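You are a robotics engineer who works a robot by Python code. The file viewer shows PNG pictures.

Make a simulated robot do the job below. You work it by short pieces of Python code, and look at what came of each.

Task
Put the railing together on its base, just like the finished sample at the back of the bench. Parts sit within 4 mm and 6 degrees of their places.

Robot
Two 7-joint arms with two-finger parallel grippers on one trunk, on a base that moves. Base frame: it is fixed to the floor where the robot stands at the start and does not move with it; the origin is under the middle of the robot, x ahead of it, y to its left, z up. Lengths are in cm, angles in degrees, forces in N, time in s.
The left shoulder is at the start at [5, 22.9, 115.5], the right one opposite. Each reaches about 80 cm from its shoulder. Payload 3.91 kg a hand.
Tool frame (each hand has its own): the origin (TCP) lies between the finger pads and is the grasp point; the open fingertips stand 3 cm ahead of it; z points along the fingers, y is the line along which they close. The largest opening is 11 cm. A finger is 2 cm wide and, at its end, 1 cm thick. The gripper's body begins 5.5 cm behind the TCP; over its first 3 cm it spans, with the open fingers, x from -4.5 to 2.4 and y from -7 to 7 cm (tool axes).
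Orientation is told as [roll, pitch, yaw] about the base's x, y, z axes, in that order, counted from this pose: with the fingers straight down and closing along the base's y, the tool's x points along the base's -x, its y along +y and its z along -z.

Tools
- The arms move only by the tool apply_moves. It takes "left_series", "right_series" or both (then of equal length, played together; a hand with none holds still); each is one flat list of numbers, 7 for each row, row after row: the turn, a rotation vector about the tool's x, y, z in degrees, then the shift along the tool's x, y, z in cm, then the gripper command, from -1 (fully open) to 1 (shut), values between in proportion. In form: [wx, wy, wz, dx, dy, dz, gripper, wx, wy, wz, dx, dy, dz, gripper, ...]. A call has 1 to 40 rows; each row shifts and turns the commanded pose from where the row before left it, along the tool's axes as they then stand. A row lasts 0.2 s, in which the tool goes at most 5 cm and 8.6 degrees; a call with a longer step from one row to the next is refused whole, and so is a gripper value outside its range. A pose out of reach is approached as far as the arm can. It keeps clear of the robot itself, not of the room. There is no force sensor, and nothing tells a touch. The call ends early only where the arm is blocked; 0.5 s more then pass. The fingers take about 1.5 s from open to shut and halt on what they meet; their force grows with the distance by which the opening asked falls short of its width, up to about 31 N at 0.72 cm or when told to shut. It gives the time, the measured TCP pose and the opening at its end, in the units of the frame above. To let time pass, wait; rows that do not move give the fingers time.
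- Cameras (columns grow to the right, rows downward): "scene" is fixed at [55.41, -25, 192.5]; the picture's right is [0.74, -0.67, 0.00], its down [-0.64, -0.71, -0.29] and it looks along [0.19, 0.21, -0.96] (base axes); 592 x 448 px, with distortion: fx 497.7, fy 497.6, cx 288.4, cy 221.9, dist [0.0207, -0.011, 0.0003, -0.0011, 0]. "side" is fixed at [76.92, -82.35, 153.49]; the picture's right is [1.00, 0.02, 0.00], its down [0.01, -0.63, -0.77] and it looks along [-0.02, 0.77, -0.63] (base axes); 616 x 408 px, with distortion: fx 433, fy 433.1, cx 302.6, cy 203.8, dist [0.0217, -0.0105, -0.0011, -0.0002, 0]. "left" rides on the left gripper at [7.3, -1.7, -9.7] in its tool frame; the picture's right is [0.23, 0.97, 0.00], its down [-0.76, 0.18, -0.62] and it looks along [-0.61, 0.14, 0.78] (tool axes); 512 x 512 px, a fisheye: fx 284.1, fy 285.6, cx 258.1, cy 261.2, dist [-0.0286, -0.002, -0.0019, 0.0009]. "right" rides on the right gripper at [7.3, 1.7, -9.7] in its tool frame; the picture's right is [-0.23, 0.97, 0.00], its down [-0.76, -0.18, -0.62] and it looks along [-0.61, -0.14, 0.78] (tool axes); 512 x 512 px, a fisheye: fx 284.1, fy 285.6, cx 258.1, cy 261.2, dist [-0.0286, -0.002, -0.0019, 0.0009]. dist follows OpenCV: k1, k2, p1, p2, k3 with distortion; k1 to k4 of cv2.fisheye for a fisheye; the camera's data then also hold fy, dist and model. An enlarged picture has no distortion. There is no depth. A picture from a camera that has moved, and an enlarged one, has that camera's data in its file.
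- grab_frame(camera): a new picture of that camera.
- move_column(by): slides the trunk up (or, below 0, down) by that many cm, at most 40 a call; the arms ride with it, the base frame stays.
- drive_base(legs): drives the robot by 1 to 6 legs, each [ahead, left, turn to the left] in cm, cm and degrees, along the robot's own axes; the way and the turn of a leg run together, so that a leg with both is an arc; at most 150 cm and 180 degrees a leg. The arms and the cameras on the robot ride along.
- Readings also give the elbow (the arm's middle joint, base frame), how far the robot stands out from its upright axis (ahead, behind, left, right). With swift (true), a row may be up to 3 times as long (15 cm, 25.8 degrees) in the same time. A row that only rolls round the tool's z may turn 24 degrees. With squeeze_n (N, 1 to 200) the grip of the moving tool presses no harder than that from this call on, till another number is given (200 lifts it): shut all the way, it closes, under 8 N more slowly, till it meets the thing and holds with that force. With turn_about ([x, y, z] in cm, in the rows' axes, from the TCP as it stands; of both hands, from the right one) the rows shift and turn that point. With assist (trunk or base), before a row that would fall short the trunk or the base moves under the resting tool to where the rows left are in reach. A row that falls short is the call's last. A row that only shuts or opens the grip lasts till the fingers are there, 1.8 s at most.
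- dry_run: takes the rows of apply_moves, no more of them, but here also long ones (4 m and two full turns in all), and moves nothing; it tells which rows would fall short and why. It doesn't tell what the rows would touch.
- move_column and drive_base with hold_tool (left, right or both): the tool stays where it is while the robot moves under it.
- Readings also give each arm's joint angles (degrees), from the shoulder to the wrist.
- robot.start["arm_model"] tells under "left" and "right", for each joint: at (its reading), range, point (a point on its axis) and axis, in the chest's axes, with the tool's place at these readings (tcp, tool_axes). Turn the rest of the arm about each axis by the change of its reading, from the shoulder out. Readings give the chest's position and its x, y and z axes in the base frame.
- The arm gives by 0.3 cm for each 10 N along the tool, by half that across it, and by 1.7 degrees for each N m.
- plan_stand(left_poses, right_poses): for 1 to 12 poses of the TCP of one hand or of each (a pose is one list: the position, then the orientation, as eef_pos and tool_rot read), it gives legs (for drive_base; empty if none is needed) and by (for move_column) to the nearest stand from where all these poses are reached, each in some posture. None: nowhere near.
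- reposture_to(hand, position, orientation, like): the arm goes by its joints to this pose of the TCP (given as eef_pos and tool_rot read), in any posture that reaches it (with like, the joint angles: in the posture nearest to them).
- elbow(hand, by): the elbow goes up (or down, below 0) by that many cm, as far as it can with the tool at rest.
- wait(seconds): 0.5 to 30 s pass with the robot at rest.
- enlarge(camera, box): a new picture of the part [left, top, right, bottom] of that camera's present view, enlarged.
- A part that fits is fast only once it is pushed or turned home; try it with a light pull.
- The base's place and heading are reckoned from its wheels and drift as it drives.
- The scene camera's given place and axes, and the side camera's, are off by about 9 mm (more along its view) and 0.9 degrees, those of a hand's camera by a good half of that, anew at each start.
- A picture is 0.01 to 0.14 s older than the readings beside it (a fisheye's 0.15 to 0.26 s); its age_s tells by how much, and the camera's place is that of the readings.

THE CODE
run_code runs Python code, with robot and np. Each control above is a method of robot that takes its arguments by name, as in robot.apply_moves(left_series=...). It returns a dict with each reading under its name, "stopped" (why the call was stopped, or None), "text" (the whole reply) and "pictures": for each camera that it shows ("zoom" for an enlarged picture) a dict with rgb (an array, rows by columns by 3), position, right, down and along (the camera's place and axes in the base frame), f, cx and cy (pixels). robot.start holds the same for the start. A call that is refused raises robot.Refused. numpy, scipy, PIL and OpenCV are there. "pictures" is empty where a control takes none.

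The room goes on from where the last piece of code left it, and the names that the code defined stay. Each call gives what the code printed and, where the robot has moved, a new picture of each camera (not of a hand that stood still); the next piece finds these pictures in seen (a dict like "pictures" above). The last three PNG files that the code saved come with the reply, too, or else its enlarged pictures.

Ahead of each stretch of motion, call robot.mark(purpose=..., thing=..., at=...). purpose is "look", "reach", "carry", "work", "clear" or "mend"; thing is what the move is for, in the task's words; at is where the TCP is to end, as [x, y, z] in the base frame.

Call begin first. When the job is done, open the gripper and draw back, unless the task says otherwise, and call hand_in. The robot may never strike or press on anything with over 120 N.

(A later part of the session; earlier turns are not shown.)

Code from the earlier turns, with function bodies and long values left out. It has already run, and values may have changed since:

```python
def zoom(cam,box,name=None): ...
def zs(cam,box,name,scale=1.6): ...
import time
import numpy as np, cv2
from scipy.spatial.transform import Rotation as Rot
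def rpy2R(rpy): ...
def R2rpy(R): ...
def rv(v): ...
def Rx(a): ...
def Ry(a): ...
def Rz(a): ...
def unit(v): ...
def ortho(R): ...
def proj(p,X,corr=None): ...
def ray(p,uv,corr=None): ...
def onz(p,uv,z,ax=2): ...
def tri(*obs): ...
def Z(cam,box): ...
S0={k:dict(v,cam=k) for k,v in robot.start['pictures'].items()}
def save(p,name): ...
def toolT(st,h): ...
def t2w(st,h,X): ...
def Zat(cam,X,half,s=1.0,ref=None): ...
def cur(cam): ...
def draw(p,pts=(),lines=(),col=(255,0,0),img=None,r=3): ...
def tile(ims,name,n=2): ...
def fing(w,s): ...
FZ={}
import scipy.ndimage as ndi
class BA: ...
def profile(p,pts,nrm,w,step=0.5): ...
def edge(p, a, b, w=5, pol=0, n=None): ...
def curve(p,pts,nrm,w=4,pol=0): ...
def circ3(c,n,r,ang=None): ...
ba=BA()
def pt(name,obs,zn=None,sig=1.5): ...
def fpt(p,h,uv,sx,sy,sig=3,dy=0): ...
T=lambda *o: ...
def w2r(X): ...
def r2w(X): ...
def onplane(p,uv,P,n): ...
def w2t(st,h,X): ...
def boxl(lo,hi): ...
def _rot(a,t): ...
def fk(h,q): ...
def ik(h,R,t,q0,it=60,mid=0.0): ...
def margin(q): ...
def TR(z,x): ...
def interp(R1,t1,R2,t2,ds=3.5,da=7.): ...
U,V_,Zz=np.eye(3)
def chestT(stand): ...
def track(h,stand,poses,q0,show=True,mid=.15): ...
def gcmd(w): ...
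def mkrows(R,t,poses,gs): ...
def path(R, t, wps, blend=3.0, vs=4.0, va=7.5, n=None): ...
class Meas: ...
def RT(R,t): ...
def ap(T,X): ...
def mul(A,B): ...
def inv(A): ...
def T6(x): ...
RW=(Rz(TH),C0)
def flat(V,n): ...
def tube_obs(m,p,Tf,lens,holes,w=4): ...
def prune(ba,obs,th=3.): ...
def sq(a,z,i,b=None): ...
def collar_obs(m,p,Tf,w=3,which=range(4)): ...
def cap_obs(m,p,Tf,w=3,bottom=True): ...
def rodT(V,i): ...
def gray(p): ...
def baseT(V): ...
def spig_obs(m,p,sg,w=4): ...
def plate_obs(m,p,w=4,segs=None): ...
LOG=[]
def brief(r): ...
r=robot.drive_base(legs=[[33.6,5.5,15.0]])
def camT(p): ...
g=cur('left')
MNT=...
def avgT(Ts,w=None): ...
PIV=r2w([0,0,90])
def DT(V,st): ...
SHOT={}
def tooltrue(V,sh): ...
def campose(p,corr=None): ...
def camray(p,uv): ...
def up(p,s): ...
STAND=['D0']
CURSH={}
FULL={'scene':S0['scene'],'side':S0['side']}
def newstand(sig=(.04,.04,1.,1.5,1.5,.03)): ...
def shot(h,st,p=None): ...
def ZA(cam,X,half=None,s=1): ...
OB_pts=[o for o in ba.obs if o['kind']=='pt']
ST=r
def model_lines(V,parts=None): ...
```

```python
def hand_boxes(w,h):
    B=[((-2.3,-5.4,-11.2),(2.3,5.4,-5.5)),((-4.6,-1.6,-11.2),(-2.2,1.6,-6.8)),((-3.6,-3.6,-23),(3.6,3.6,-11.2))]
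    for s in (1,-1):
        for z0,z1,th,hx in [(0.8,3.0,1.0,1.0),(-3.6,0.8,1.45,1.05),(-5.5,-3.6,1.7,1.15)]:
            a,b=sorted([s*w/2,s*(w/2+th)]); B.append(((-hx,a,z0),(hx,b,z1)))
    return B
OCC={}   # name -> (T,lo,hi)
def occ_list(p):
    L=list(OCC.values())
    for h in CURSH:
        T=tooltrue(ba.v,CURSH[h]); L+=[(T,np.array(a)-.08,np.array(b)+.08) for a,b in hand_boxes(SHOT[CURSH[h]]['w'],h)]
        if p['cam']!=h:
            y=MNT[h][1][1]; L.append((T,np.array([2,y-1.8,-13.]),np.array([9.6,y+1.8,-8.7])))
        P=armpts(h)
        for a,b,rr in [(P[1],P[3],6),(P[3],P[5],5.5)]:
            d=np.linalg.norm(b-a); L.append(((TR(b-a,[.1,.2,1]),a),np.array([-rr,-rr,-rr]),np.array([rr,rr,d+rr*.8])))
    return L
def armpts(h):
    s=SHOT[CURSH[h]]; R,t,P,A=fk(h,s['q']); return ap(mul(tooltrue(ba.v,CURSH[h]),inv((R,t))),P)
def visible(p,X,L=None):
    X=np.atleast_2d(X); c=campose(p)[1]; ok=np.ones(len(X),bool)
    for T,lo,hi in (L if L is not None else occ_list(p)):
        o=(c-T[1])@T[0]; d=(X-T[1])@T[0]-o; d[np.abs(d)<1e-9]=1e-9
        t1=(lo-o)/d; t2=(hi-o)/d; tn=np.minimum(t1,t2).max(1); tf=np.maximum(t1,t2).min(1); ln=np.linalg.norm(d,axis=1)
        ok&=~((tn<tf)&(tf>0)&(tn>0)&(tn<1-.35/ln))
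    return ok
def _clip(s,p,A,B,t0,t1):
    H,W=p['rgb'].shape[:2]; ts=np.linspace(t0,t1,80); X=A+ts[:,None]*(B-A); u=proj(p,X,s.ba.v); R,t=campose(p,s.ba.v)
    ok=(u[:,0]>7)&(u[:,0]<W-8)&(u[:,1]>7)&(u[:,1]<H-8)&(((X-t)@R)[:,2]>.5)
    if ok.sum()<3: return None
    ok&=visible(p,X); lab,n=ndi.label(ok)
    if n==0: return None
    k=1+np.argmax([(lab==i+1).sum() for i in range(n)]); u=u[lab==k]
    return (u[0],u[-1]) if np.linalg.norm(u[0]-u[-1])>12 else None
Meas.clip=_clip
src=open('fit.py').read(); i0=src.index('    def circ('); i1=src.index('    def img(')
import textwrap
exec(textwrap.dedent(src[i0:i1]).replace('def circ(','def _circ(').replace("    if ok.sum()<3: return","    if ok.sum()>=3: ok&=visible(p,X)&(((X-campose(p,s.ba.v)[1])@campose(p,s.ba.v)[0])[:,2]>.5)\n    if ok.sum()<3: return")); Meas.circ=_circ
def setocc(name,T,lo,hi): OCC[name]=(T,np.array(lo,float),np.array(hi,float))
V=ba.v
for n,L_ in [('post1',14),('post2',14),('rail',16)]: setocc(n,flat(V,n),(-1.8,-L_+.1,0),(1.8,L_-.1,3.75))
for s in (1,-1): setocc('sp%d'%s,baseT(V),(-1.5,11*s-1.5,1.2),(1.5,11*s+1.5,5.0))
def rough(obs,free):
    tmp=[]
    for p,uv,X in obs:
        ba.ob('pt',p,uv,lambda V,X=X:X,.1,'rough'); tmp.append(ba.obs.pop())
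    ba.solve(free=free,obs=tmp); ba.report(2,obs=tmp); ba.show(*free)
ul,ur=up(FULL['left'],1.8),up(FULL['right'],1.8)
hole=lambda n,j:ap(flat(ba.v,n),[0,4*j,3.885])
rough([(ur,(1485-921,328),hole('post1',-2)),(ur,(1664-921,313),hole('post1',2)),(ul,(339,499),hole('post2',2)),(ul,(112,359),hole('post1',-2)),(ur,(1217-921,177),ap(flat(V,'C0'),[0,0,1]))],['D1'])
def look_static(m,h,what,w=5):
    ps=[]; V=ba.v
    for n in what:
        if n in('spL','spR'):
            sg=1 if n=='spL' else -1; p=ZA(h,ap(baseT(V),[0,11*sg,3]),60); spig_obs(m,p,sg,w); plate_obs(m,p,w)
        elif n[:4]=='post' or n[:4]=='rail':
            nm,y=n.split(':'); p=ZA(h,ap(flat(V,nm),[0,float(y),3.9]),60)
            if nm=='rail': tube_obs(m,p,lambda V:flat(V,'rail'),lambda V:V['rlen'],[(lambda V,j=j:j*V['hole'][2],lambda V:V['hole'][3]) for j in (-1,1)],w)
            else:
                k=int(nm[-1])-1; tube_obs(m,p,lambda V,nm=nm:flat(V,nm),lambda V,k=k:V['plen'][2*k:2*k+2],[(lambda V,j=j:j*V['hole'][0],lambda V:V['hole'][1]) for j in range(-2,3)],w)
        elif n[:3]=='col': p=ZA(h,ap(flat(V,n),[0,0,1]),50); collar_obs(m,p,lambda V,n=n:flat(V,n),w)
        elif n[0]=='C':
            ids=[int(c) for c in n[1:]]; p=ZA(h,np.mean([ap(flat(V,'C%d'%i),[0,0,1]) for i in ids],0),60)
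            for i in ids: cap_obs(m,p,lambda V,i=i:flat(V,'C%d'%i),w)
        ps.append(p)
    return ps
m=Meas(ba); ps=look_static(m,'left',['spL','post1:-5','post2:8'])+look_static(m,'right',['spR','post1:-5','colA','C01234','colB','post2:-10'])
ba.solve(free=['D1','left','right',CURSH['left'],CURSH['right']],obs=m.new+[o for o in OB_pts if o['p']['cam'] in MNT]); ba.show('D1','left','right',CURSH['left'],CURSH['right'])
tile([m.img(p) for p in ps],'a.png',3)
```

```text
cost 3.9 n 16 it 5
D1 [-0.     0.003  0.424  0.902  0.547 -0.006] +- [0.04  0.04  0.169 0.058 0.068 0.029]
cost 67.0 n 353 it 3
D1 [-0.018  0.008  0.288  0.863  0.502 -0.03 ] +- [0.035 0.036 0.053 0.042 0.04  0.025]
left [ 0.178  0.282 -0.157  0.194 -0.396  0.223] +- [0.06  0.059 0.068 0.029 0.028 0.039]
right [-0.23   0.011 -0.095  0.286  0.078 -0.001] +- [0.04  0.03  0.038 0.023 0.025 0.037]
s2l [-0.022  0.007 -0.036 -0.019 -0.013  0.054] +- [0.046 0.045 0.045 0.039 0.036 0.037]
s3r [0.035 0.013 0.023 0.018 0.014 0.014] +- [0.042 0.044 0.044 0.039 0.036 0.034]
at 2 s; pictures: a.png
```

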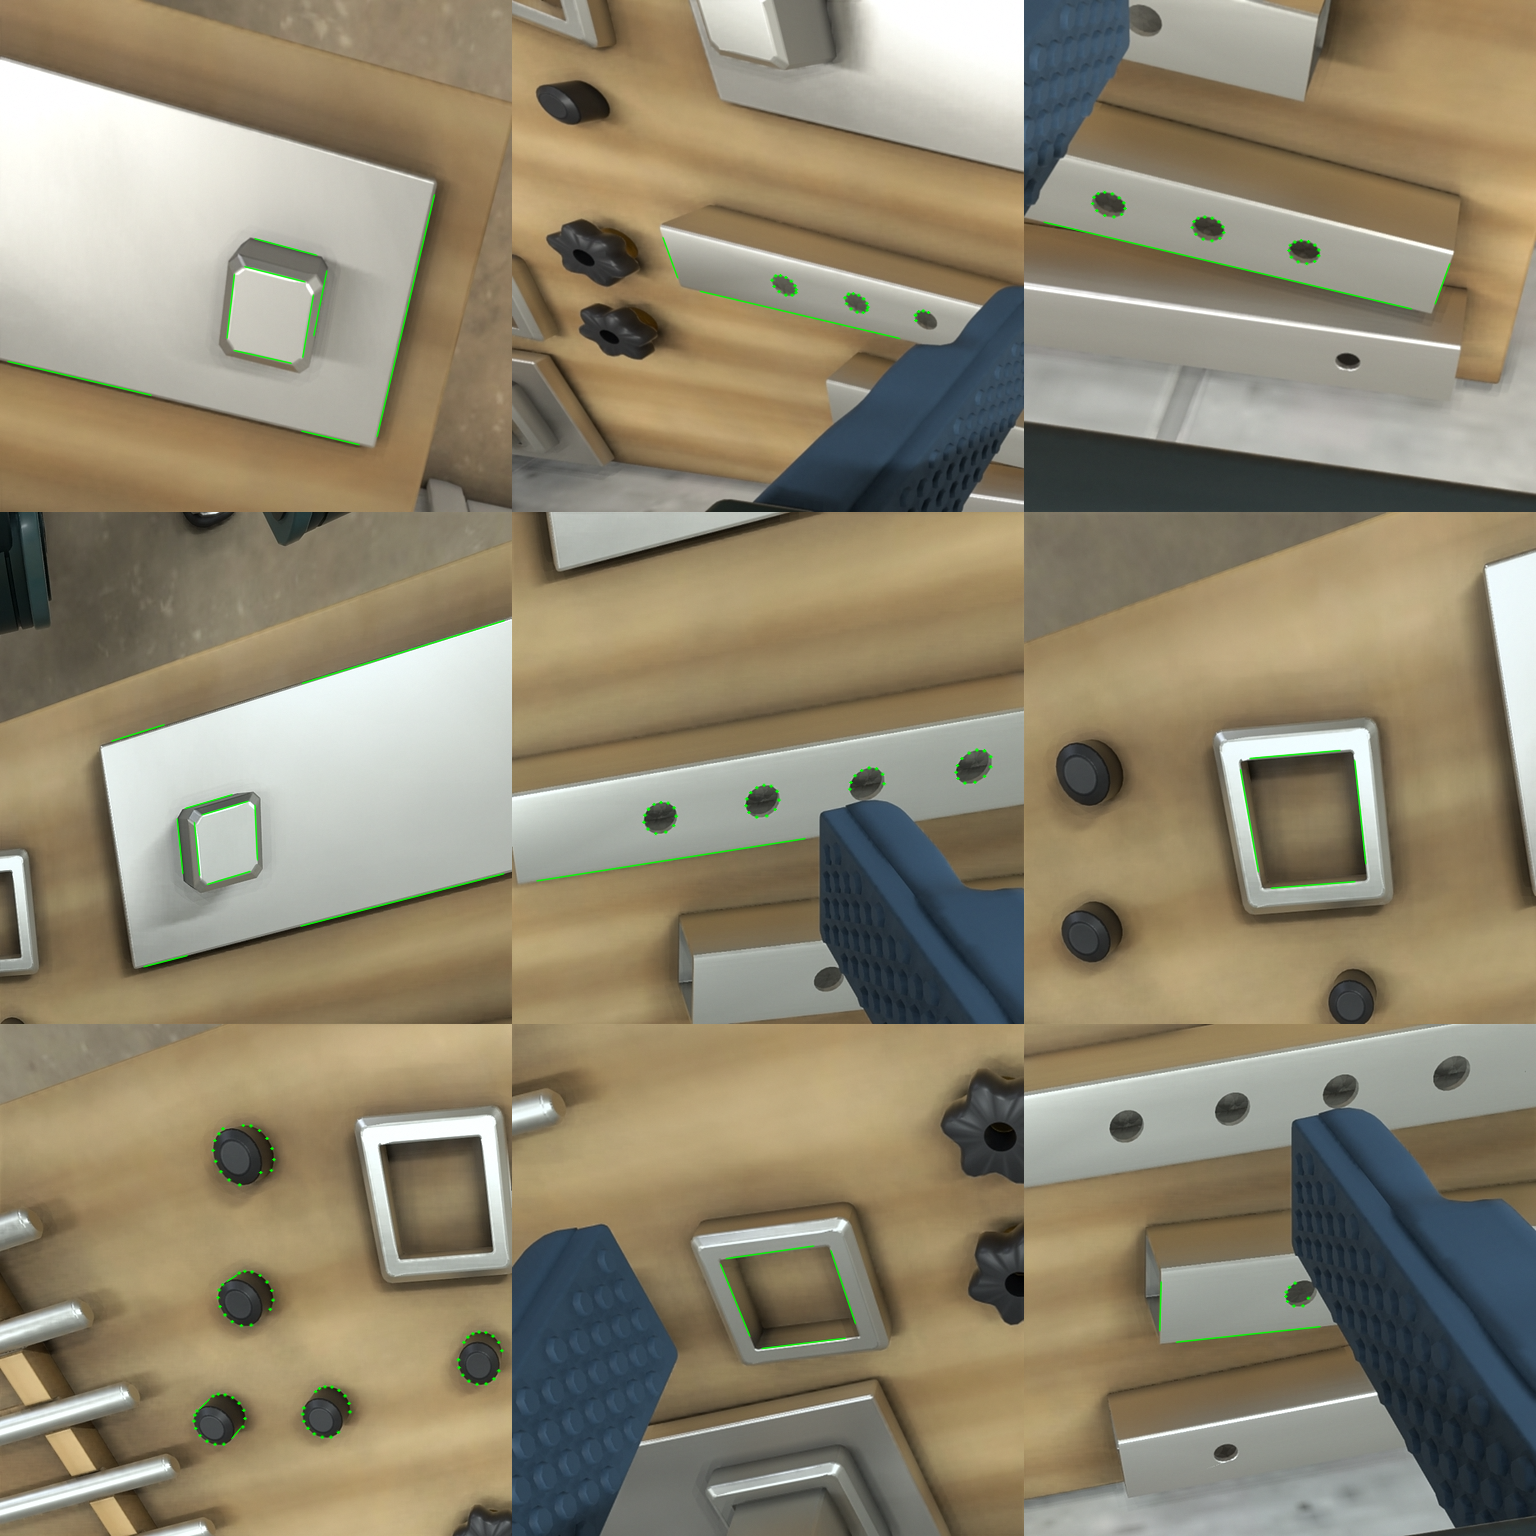

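```python
OB_h1=m.new
class Spy(dict):
    def __getitem__(s,k): s.used.add(k); return dict.__getitem__(s,k)
def _solve(s,free=None,loss='soft_l1',verbose=True,obs=None):
    obs=obs or s.obs; dep={}
    for i,o in enumerate(obs):
        V=Spy(s.v); V.used=set(); s.res1(o,V,{})
        for n in V.used: dep.setdefault(n,[]).append(i)
    names=[n for n in dict.fromkeys(free or s.v) if n in dep]; idx=np.cumsum([0]+[len(s.v[n]) for n in names])
    pm=np.concatenate([s.pr[n][0] for n in names]); psg=np.concatenate([s.pr[n][1] for n in names])
    def un(x):
        V=dict(s.v)
        for i,n in enumerate(names): V[n]=x[idx[i]:idx[i+1]]
        return V
    def rob(r): return r if loss=='linear' else np.sign(r)*np.sqrt(4*np.log1p(r*r/4))
    def f(x,ids=None):
        V=un(x); c={}; return [rob(s.res1(obs[i],V,c)/obs[i]['sig']) for i in (ids if ids is not None else range(len(obs)))]
    cost=lambda rl,x: sum(r@r for r in rl)+np.sum(((x-pm)/psg)**2)
    x=np.concatenate([s.v[n] for n in names]); lam=1e-6; rl=f(x); off=np.cumsum([0]+[len(r) for r in rl]); c0=cost(rl,x)
    for it in range(30):
        J=np.zeros((off[-1],len(x)))
        for k,n in enumerate(names):
            for j in range(idx[k],idx[k+1]):
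                x2=x.copy(); x2[j]+=1e-4
                for i,r2 in zip(dep[n],f(x2,dep[n])): J[off[i]:off[i+1],j]=(r2-rl[i])/1e-4
        H=J.T@J+np.diag(psg**-2.); g=J.T@np.concatenate(rl)+(x-pm)/psg**2
        for k in range(9):
            dx=-np.linalg.solve(H+lam*np.diag(np.diag(H)),g); r2=f(x+dx); c2=cost(r2,x+dx)
            if c2<=c0: lam/=10; break
            lam=max(lam*10,1e-5)
        else: break
        x=x+dx; imp=c0-c2; rl=r2; c0=c2
        if imp<5e-3: break
    s.v=un(x); s.C=np.linalg.inv(H); s.names=names; s.idx=idx; sd=np.sqrt(np.diag(s.C)); s.sd={n:sd[idx[i]:idx[i+1]] for i,n in enumerate(names)}
    if verbose: print('cost',round(c0,1),'n',off[-1],'it',it)
    return s.v
BA.solve=_solve
t0=time.time(); ba.solve(); print(time.time()-t0); ba.show('scene','side','left','right','D1','zt','tube','bd','spig','col','cap','post1','post2','base','colA','fg')
def est(h): return mul(inv(RW),tooltrue(ba.v,CURSH[h]))     # rail frame
def toRep(T): return mul(inv(DT(ba.v,STAND[-1])),mul(RW,(T[0],np.array(T[1],float))))
def fromRep(T): return mul(inv(RW),mul(DT(ba.v,STAND[-1]),T))
CMD={h:toRep(est(h)) for h in MNT}; GW={'left':11.,'right':11.}
def diffT(A,B): return np.r_[B[1]-A[1],np.degrees(Rot.from_matrix(B[0]@A[0].T).as_rotvec())]
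def plan(moves,grip=None,blend=3.,vs=4.,tail=0):
    grip=grip or {}; P={}
    def mk(h,n=None): return path(*CMD[h],[toRep(w[:2])+tuple(w[2:]) for w in moves[h]],blend,vs,n=n)
    N=max([len(mk(h)) for h in moves]+[1]); out={}
    for h in set(moves)|set(grip):
        ps=mk(h,N) if h in moves else [CMD[h]]*N; ps=ps+[ps[-1]]*tail
        g=grip.get(h,GW[h]); g=g if isinstance(g,tuple) else (g,0.)
        gs=[gcmd(g[0] if i>=g[1]*N-1e-9 else GW[h]) for i in range(len(ps))]
        out[h]=(mkrows(*CMD[h],ps,gs),ps,g[0])
    return out
def after(r,hands=('left','right')):
    global ST; ST=r; LOG.append(r)
    for h in hands:
        shot(h,r)
    print('t',r['time'],'stopped',r['stopped'],'chest z',r['chest position'][2])
    for h in hands:
        e=est(h); print(' ',h,e[1].round(2),'act-cmd',diffT(fromRep(CMD[h]),e).round(2),'w',r[h+'_gripper_width'],'q',np.round(r[h+'_joint angles']).astype(int).tolist(),'elb',ap(inv(RW),armpts(h)[3]).round(0))
def go(moves={},grip=None,blend=3.,vs=4.,tail=0,dry=False,**kw):
    pl=plan(moves,grip,blend,vs,tail); N=len(next(iter(pl.values()))[0])
    if N<=40:
        d=robot.dry_run(**{h+'_series':[float(x) for x in pl[h][0].ravel()] for h in pl})
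        if dry or d['text']!='every row is in reach': print('DRY',N,d['text']); return None
    assert N<=40,N
    r=robot.apply_moves(**{h+'_series':[float(x) for x in pl[h][0].ravel()] for h in pl},**kw)
    for h in pl: CMD[h]=pl[h][1][-1]; GW[h]=pl[h][2]
    after(r,[h for h in MNT if h in pl]); return r
def mark(purpose,thing,X): robot.mark(purpose=purpose,thing=thing,at=[round(float(x),1) for x in toRep((np.eye(3),X))[1]])
def partT(n): return mul(inv(RW),flat(ba.v,n))
zt=ba.v['zt'][0]
Tp2=partT('post2'); G2=mul(Tp2,(TR(-Zz,-V_),np.array([0,0,3.45])))
def leanR(tilt): # fingers down and toward +v, camera on top
    a=np.radians(tilt); return TR([0,np.sin(a),-np.cos(a)],[0,np.cos(a),np.sin(a)])
TcA=partT('colA'); GcA=mul(TcA,(leanR(55),np.array([0,-1.85,2.75])))
mv={'left':[(G2[0],G2[1]+[0,0,9])],'right':[(GcA[0],GcA[1]+[0,-4,10])]}
go(mv,{'left':6.2,'right':8.},dry=True)
```

```text
cost 288.9 n 1442 it 15
34.1510374546051
scene [0.122 0.604 0.253 0.459 0.568 0.938] +- [0.086 0.094 0.093 0.163 0.176 0.197]
side [-0.667  0.476 -0.41  -0.248 -0.498  1.062] +- [0.04  0.078 0.068 0.18  0.127 0.209]
left [ 0.123  0.353 -0.202  0.187 -0.398  0.121] +- [0.097 0.12  0.084 0.04  0.085 0.121]
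right [-0.278  0.08  -0.08   0.263  0.073 -0.062] +- [0.085 0.084 0.074 0.03  0.083 0.12 ]
D1 [-0.019  0.003  0.206  0.837  0.555 -0.004] +- [0.037 0.038 0.089 0.09  0.088 0.028]
zt [79.982] +- [0.155]
tube [1.98  0.272 0.231] +- [0.009 0.013 0.023]
bd [ 5.037 16.015  1.256 11.005] +- [0.017 0.034 0.055 0.015]
spig [1.374 4.108 1.618 3.8  ] +- [0.008 0.051 0.015 0.3  ]
col [2.069 1.375 2.95 ] +- [0.006 0.021 0.3  ]
cap [0.934 2.03  1.789 0.55 ] +- [0.005 0.3   0.026 0.3  ]
post1 [14.526 -5.457 -3.223] +- [0.103 0.096 0.102]
post2 [24.093  1.083 -5.497] +- [0.121 0.111 0.104]
base [-0.057  0.058  0.093] +- [0.082 0.084 0.097]
colA [  0.541 -23.872  -9.138] +- [0.084 0.077 0.22 ]
fg [0.975 5.534 2.925] +- [0.013 0.029 0.127]
DRY 16 every row is in reach
at 2 s; pictures: scene, side
```

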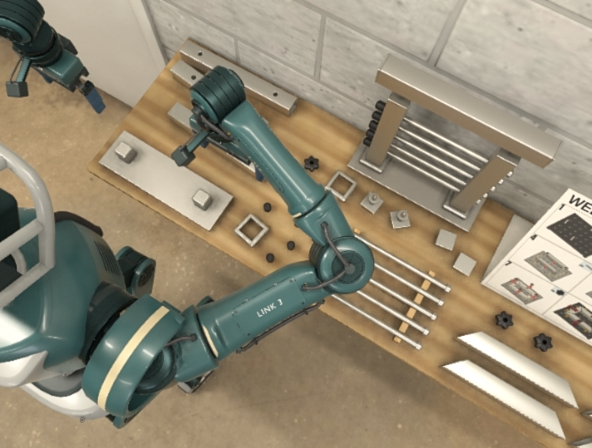

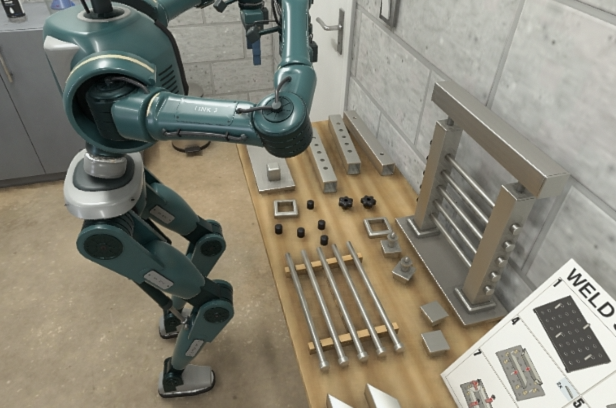

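```python
mark('reach','left post',G2[1])
go(mv,{'left':6.2,'right':8.})
```

```text
t 6.0 stopped None chest z 115.39
  left [24.17  1.2  92.39] act-cmd [ 0.08  0.12 -0.04 -0.04  0.28 -0.26] w 6.26 q [85, 11, -87, 52, 85, -88, 126] elb [  0.  20. 113.]
  right [  0.26 -29.71  92.78] act-cmd [ 0.01 -0.01  0.05 -0.05  0.34 -0.1 ] w 8.0 q [52, 85, -73, 120, -48, 43, -76] elb [-26. -61. 113.]
at 6 s; pictures: scene, right, left, side
```

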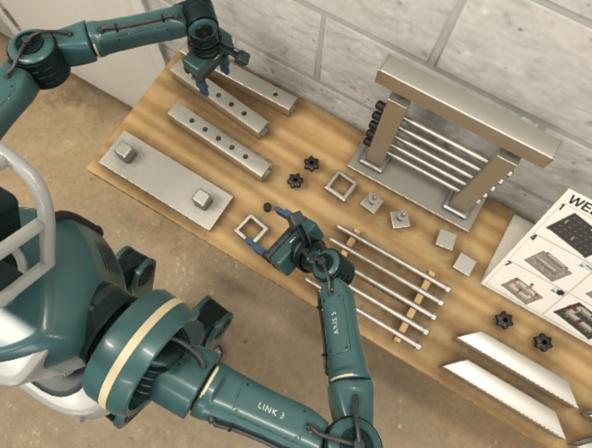

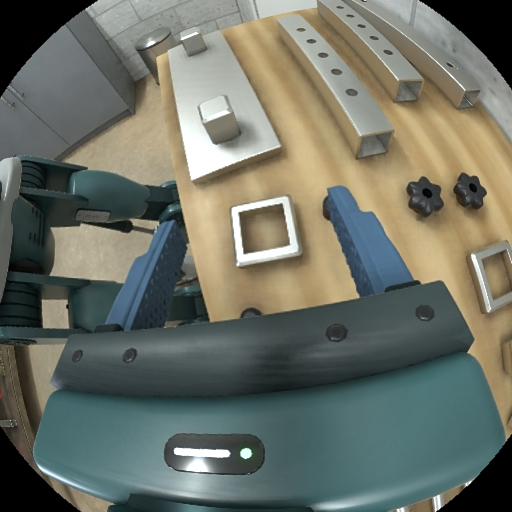

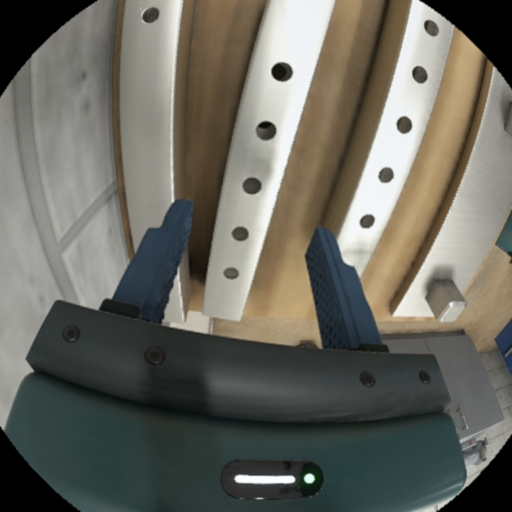

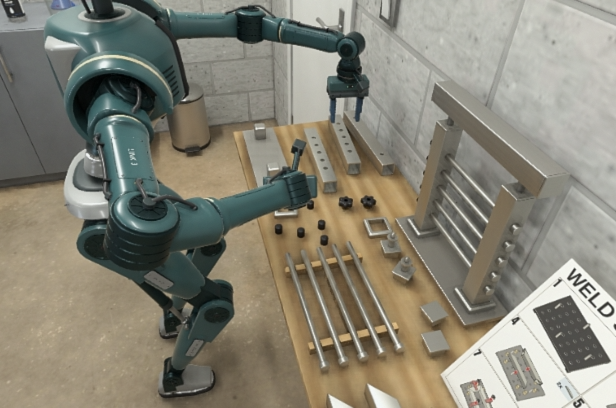

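```python
m=Meas(ba); ps=look_static(m,'left',['post2:-4','post2:6','post1:0','rail:-11'],w=6)+look_static(m,'right',['spR','spL','post1:-10','colA','post2:-10'],w=6)
ba.solve(free=['D1','left','right']+list(SHOT),obs=m.new+OB_h1+[o for o in OB_pts if o['p']['cam'] in MNT]); ba.show('D1','left','right',CURSH['left'],CURSH['right'])
tile([m.img(p) for p in ps],'a.png',3)
fz=[]
for h in ['left','right']:
    for s in (-1,1):
        T=tooltrue(ba.v,CURSH[h]); w=SHOT[CURSH[h]]['w']; p=ZA(h,ap(T,[0,s*w/2,1.5])); FZ[h,s]=p; fz.append(draw(p,lines=[ap(T,fing(w+.06,s)*[.975,1,.975])]))
tile(fz,'b.png')
```

```text
cost 263.7 n 606 it 5
D1 [-0.018 -0.024  0.19   0.844  0.508 -0.007] +- [0.032 0.033 0.047 0.026 0.029 0.024]
left [ 0.142  0.422 -0.147  0.167 -0.387  0.121] +- [0.065 0.062 0.059 0.027 0.027 0.032]
right [-0.209  0.144 -0.087  0.248  0.106 -0.052] +- [0.051 0.046 0.046 0.022 0.024 0.032]
s4l [-0.034  0.007  0.016 -0.021  0.009 -0.005] +- [0.048 0.047 0.039 0.031 0.03  0.03 ]
s5r [-0.031  0.02  -0.044 -0.064  0.003 -0.038] +- [0.042 0.043 0.041 0.029 0.032 0.032]
at 6 s; pictures: a.png, b.png
```

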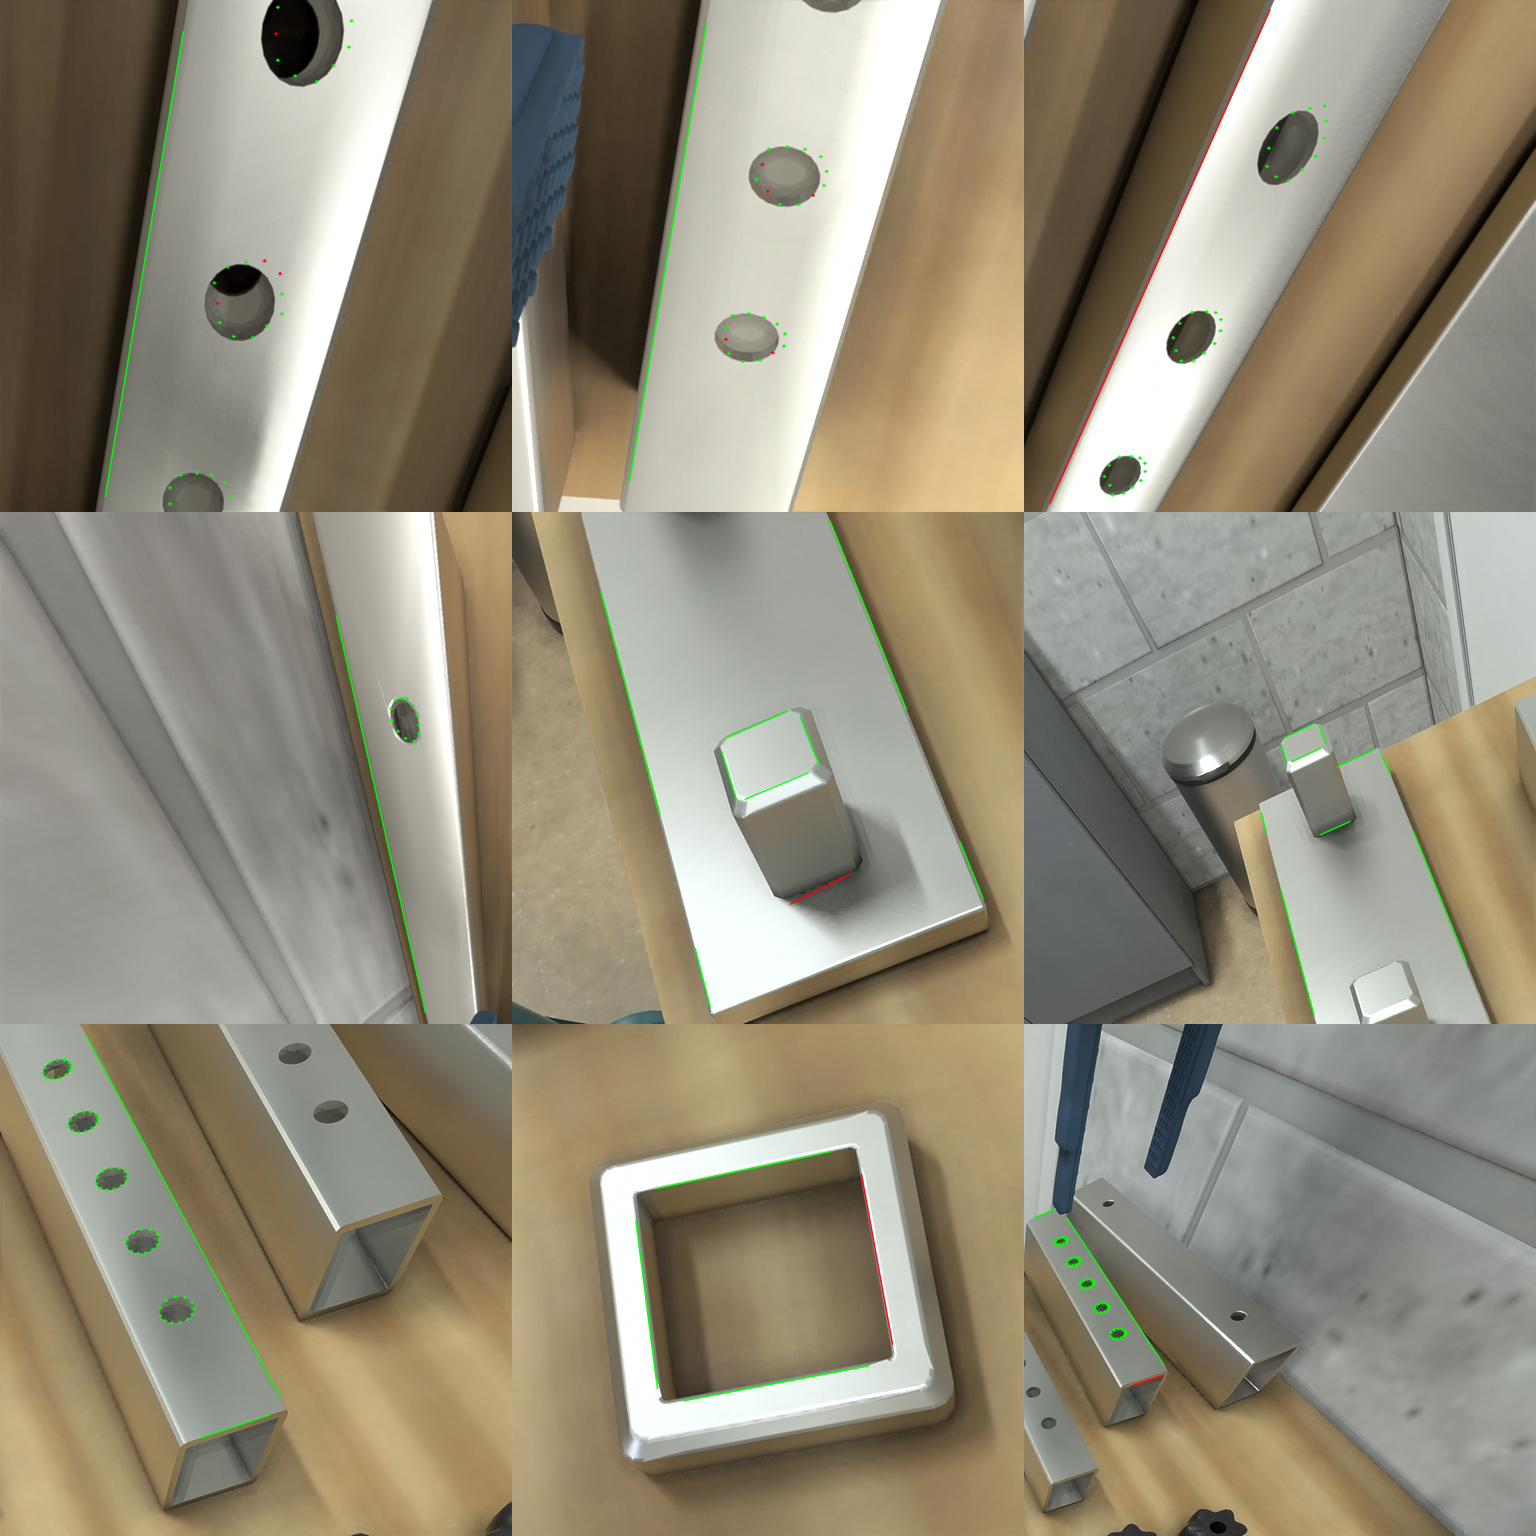

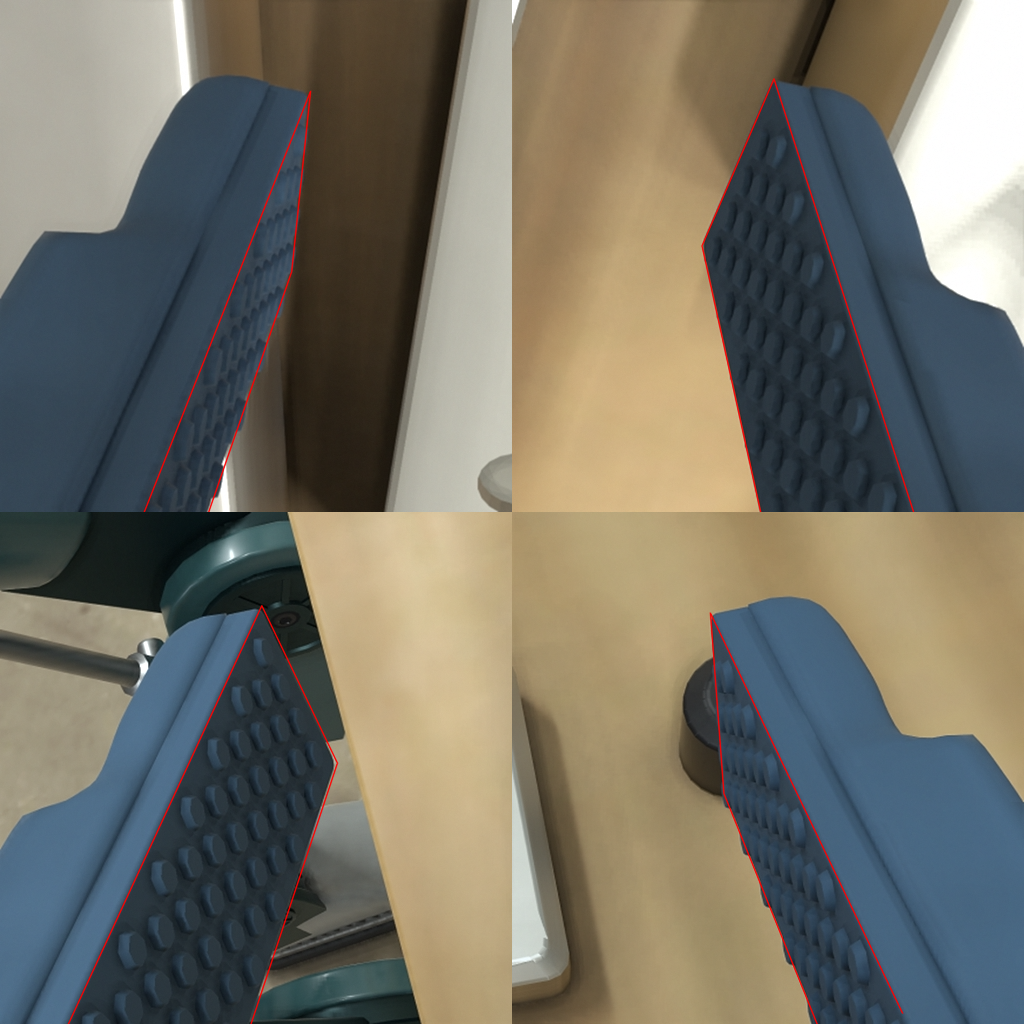

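```python
def drop(obs):
    ids={id(o) for o in obs}; ba.obs=[o for o in ba.obs if id(o) not in ids]
drop(m.new)
WS=[1.]
_l,_c,_ci=Meas.line,Meas.cyl,Meas.circ
Meas.line=lambda s,p,fn,name='',w=4,**k:_l(s,p,fn,name,w=int(round(w*WS[0])),**k)
Meas.cyl=lambda s,p,fn,name='',w=4,**k:_c(s,p,fn,name,w=int(round(w*WS[0])),**k)
Meas.circ=lambda s,p,fn,name='',w=3,**k:_ci(s,p,fn,name,w=int(round(w*WS[0]*(1.5 if WS[0]>1 else 1))),**k)
def refine(job,free,loose=(),scales=(3.5,1.7,1),extra=(),th=3.5,verbose=True):
    old={n:ba.pr[n] for n in loose}; m=None
    for k,sc in enumerate(scales):
        if m: drop(m.new)
        for n in loose: ba.pr[n]=(old[n][0],old[n][1]*(6 if sc>1 else 3))
        WS[0]=sc; m=Meas(ba); job(m); WS[0]=1
        if sc>1:
            for o in m.new: o['sig']*=sc
        ba.solve(free=free,obs=m.new+list(extra),verbose=False)
    bad=prune(ba,m.new,th); ba.solve(free=free,obs=m.new+list(extra),verbose=verbose)
    for n in loose: ba.pr[n]=old[n]
    if bad and verbose: print('dropped',bad)
    return m
PC={}
_ZA=ZA
def ZA(cam,X,half=None,s=1):
    key=(cam,CURSH.get(cam),ST['time'],half,s); c=proj(FULL[cam],X)
    for c0,p in PC.get(key,[]):
        if np.linalg.norm(c-c0)<8: return p
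    p=_ZA(cam,X,half,s); PC.setdefault(key,[]).append((c,p)); return p
PS=[]
def job(m): PS[:]=look_static(m,'left',['post2:-4','post2:6','post1:0','rail:-11'],4)+look_static(m,'right',['spR','spL','post1:-10','colA','post2:-10'],4)
shs=[CURSH[h] for h in MNT]
m=refine(job,shs,shs); ba.show(*shs); tile([m.img(p) for p in PS],'a.png',3)
OB_h2=m.new
ba.solve(); ba.show('scene','side','left','right','D1','zt','tube','bd','spig','col','cap','post1','post2','base','colA','fg',*SHOT)
```

```text
cost 76.1 n 281 it 2
dropped ['colin0']
s4l [-0.048 -0.062 -0.033  0.081  0.133 -0.05 ] +- [0.111 0.079 0.03  0.014 0.018 0.013]
s5r [-0.214  0.029 -0.195 -0.098 -0.054  0.004] +- [0.047 0.056 0.05  0.026 0.019 0.022]
cost 365.2 n 1723 it 3
scene [0.183 0.612 0.181 0.398 0.561 0.757] +- [0.074 0.074 0.083 0.145 0.157 0.155]
side [-0.668  0.447 -0.47  -0.15  -0.61   0.94 ] +- [0.033 0.07  0.06  0.161 0.087 0.159]
left [ 0.122  0.525 -0.221  0.152 -0.325  0.043] +- [0.069 0.075 0.067 0.03  0.047 0.075]
right [-0.215  0.23  -0.125  0.23   0.167 -0.113] +- [0.058 0.057 0.061 0.024 0.045 0.078]
D1 [-0.017 -0.043  0.202  0.819  0.622  0.   ] +- [0.034 0.035 0.078 0.074 0.076 0.028]
zt [80.009] +- [0.068]
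tube [1.986 0.275 0.222] +- [0.006 0.011 0.018]
bd [ 5.038 16.015  1.348 11.013] +- [0.012 0.027 0.039 0.013]
spig [1.368 4.041 1.623 3.8  ] +- [0.007 0.036 0.014 0.3  ]
col [2.078 1.39  2.95 ] +- [0.004 0.019 0.3  ]
cap [0.935 2.03  1.8   0.55 ] +- [0.005 0.3   0.024 0.3  ]
post1 [14.594 -5.3   -3.15 ] +- [0.075 0.075 0.092]
post2 [24.175  1.27  -5.431] +- [0.085 0.087 0.092]
base [-0.031  0.192  0.184] +- [0.064 0.068 0.086]
colA [  0.6   -23.772  -9.028] +- [0.066 0.064 0.157]
fg [0.973 5.523 2.802] +- [0.013 0.023 0.065]
s0l [ 0.005  0.001 -0.002  0.008 -0.006  0.001] +- [0.048 0.047 0.048 0.041 0.042 0.039]
s1r [-0.    -0.009  0.008 -0.014  0.007 -0.002] +- [0.044 0.045 0.046 0.041 0.041 0.038]
s2l [ 0.008  0.004 -0.039 -0.01   0.017  0.009] +- [0.047 0.046 0.042 0.038 0.037 0.037]
s3r [ 0.037 -0.017  0.033 -0.01   0.014 -0.011] +- [0.043 0.045 0.04  0.035 0.036 0.032]
s4l [-0.016 -0.003  0.018  0.018  0.053 -0.008] +- [0.048 0.047 0.042 0.036 0.037 0.035]
s5r [-0.04   0.02  -0.048 -0.015  0.035 -0.004] +- [0.043 0.045 0.042 0.041 0.034 0.036]
at 6 s; pictures: a.png
```

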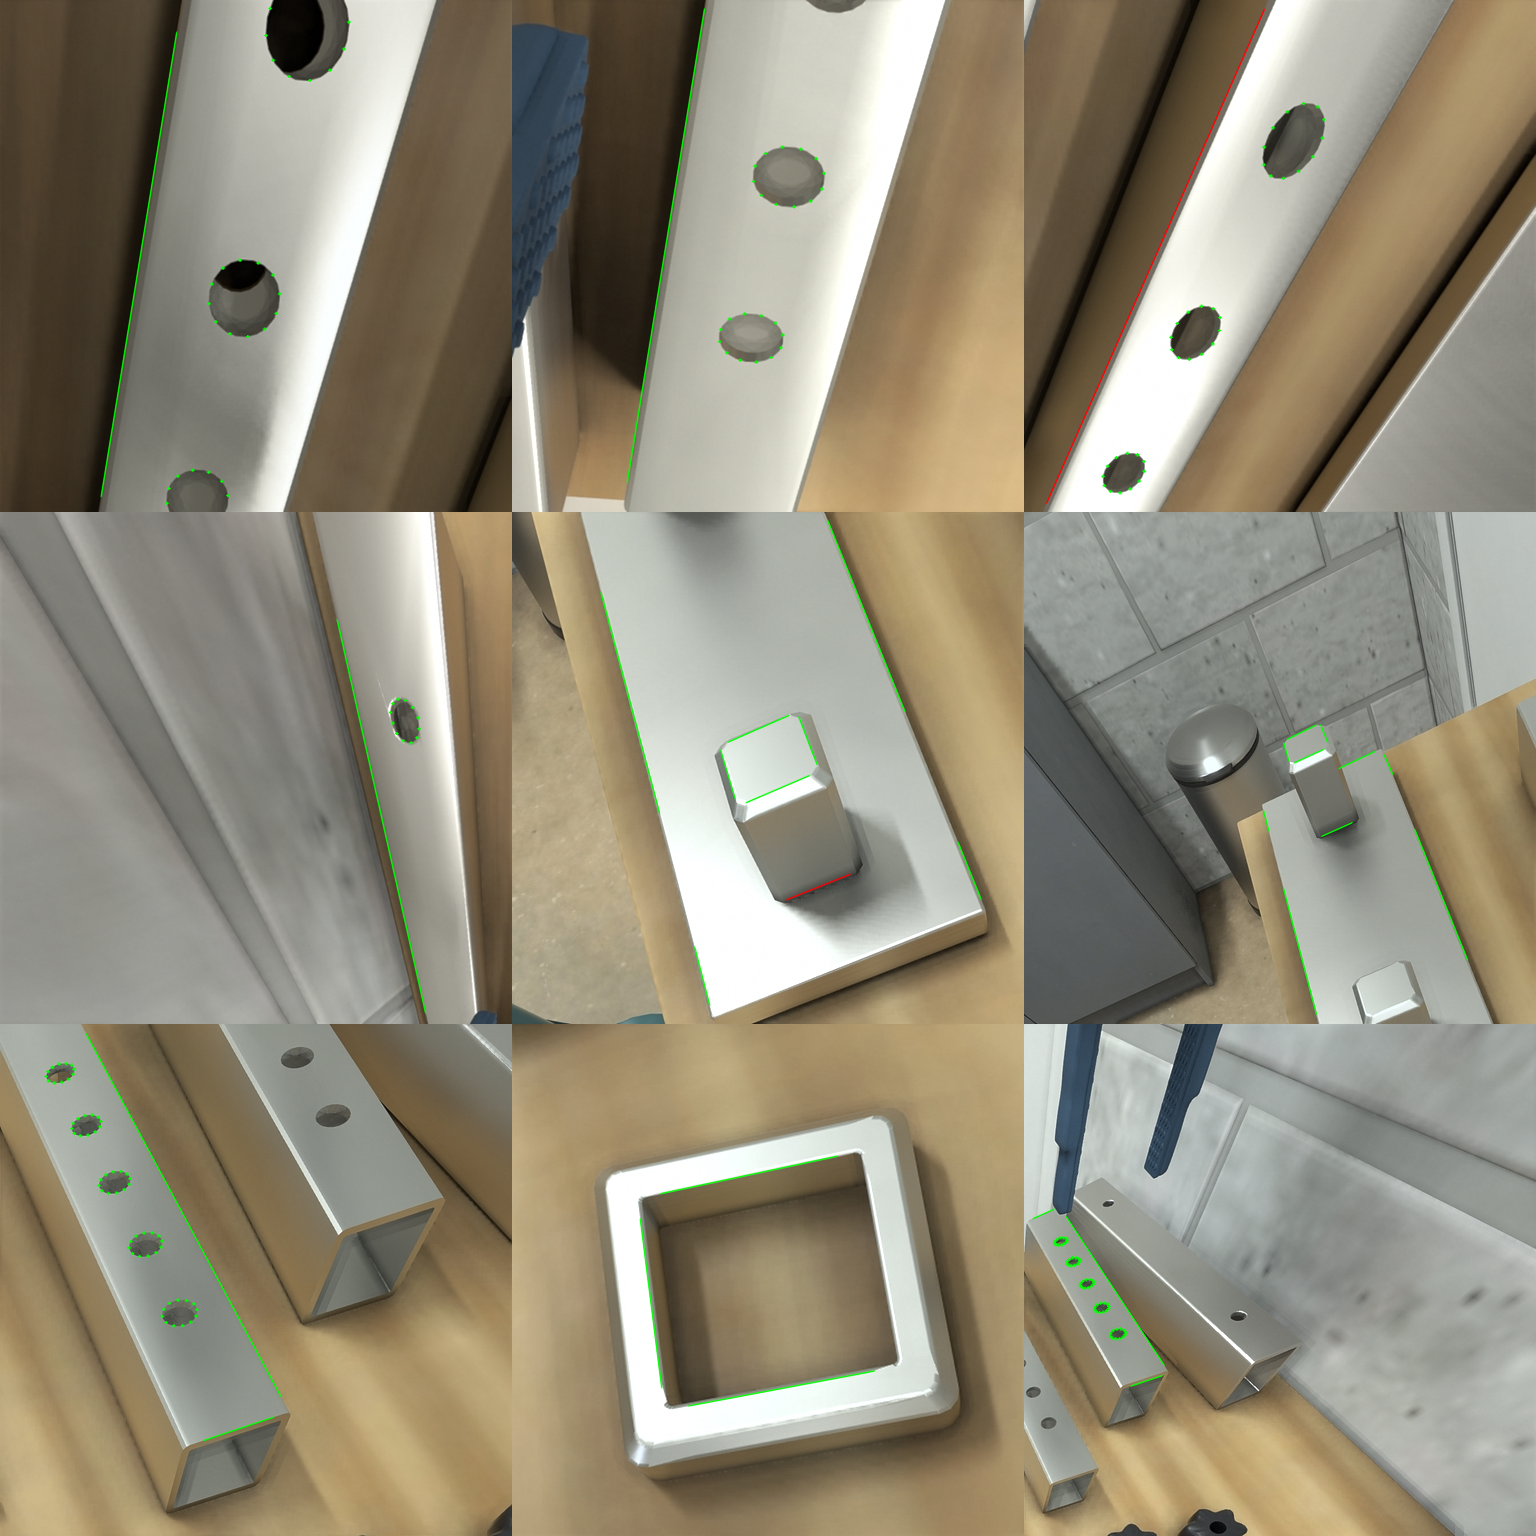

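```python
def rebase(*hs):
    for h in hs: CMD[h]=toRep(est(h))
def grip(h,w,**kw):
    r=robot.apply_moves(**{h+'_series':[0,0,0,0,0,0,gcmd(w)]},**kw); GW[h]=w; after(r,[h]); return r
def gog(h,wps,w,pre=None,blend=3.,vs=4.,**kw):
    # path, then one row that only works the grip
    pl=plan({h:wps},{h:pre} if pre is not None else None,blend,vs); rows=np.vstack([pl[h][0],[0,0,0,0,0,0,gcmd(w)]]); s=[float(x) for x in rows.ravel()]
    d=robot.dry_run(**{h+'_series':s})
    if d['text']!='every row is in reach': print('DRY',d['text']); return
    r=robot.apply_moves(**{h+'_series':s},**kw); CMD[h]=pl[h][1][-1]; GW[h]=w; after(r,[h]); return r
rebase('left','right'); zt=80.0
Tp2=partT('post2'); G2=mul(Tp2,(TR(-Zz,-V_),np.array([0,0,3.35])))
print(diffT(est('left'),G2))
gog('left',[(G2[0],G2[1],2.5)],0)
```

```text
[ 0.057  0.012 -9.059  0.044 -0.25   0.345]
t 8.1 stopped None chest z 115.39
  left [24.27  1.15 83.42] act-cmd [ 0.1  -0.12  0.06  0.16 -0.24  0.16] w 4.0 q [76, 7, -88, 44, 80, -80, 123] elb [ -0.  18. 108.]
at 8 s; pictures: scene, left, side
```

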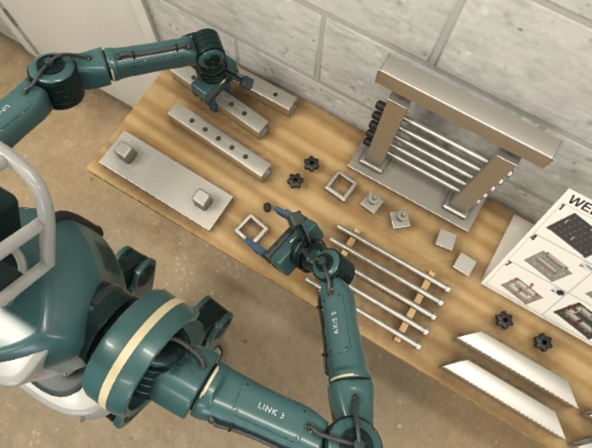

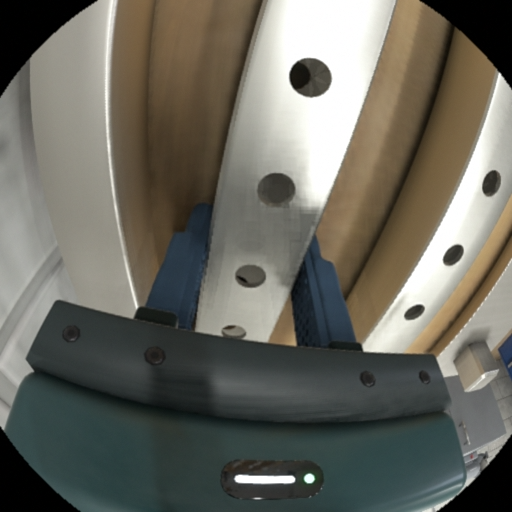

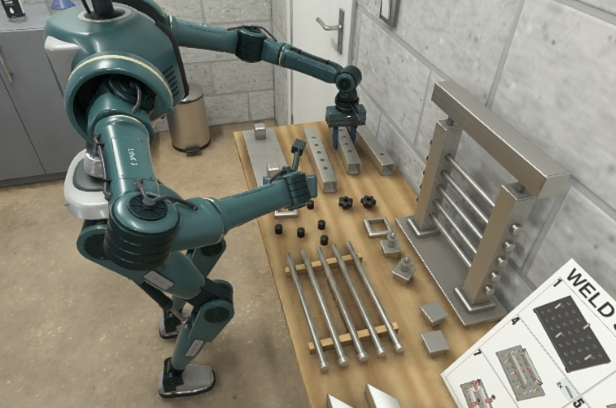

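```python
OCC.pop('post2')
TB=partT('base'); zb=1.3
def seatT(sg): return mul(partT('base'),(np.eye(3),np.array([0,11.*sg,zb])))   # post frame when seated: origin at bottom centre
def slerp(R1,R2,f): return R1@Rot.from_rotvec(f*Rot.from_matrix(R1.T@R2).as_rotvec()).as_matrix()
HL=(np.stack([[0,-1,0],[0,0,-1],[1,0,0]],1).astype(float),np.array([-14,0,1.42]))  # post in left tool
HL=(np.stack([np.cross([0,0,-1],[1,0,0]),[0,0,-1],[1,0,0]],1).astype(float),HL[1])
Tt=mul(seatT(1),inv(HL)); print(Tt)
e=est('left'); wps=[(e[0],e[1]+[0,0,5]),(slerp(e[0],Tt[0],.45),[14,6,99]),(Tt[0],Tt[1]+[0,0,8.5]),(Tt[0],Tt[1]+[0,0,5.6],2.5)]
pl=plan({'left':wps}); cs=np.array([[a,b,z] for a in(-2,2) for b in (-2,2) for z in (0,28)])
for T in pl['left'][1]:
    X=ap(mul(fromRep(T),HL),cs); print(X[X[:,2].argmin()].round(1),end=' ')
mark('carry','left post',Tt[1])
go({'left':wps})
```

```text
(array([[ 0.   , -1.   ,  0.003],
       [ 0.   , -0.003, -1.   ],
       [ 1.   ,  0.   ,  0.   ]]), array([-0.071, 12.612, 95.309]))
[ 20.9 -12.5  81.6] [23.  15.4 84.9] [21.1 15.7 85.2] [19.3 15.7 85.5] [17.3 15.6 85.8] [15.4 15.3 86.3] [13.5 14.8 86.9] [11.5 14.2 87.1] [ 9.4 13.6 87. ] [ 7.3 12.9 87. ] [ 5.2 12.1 87.2] [ 3.1 11.2 87.7] [ 1.  10.4 88.4] [-1.1  9.6 89.2] [-2.1  9.2 87.7] [-2.1  9.2 86.9] t 12.4 stopped None chest z 115.57
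  left [ -0.07  12.43 100.94] act-cmd [ 0.   -0.18  0.03  0.42 -0.22 -0.06] w 4.0 q [12, 72, -29, 113, 162, -59, 81] elb [-26.  45. 106.]
at 12 s; pictures: scene, left, side
```

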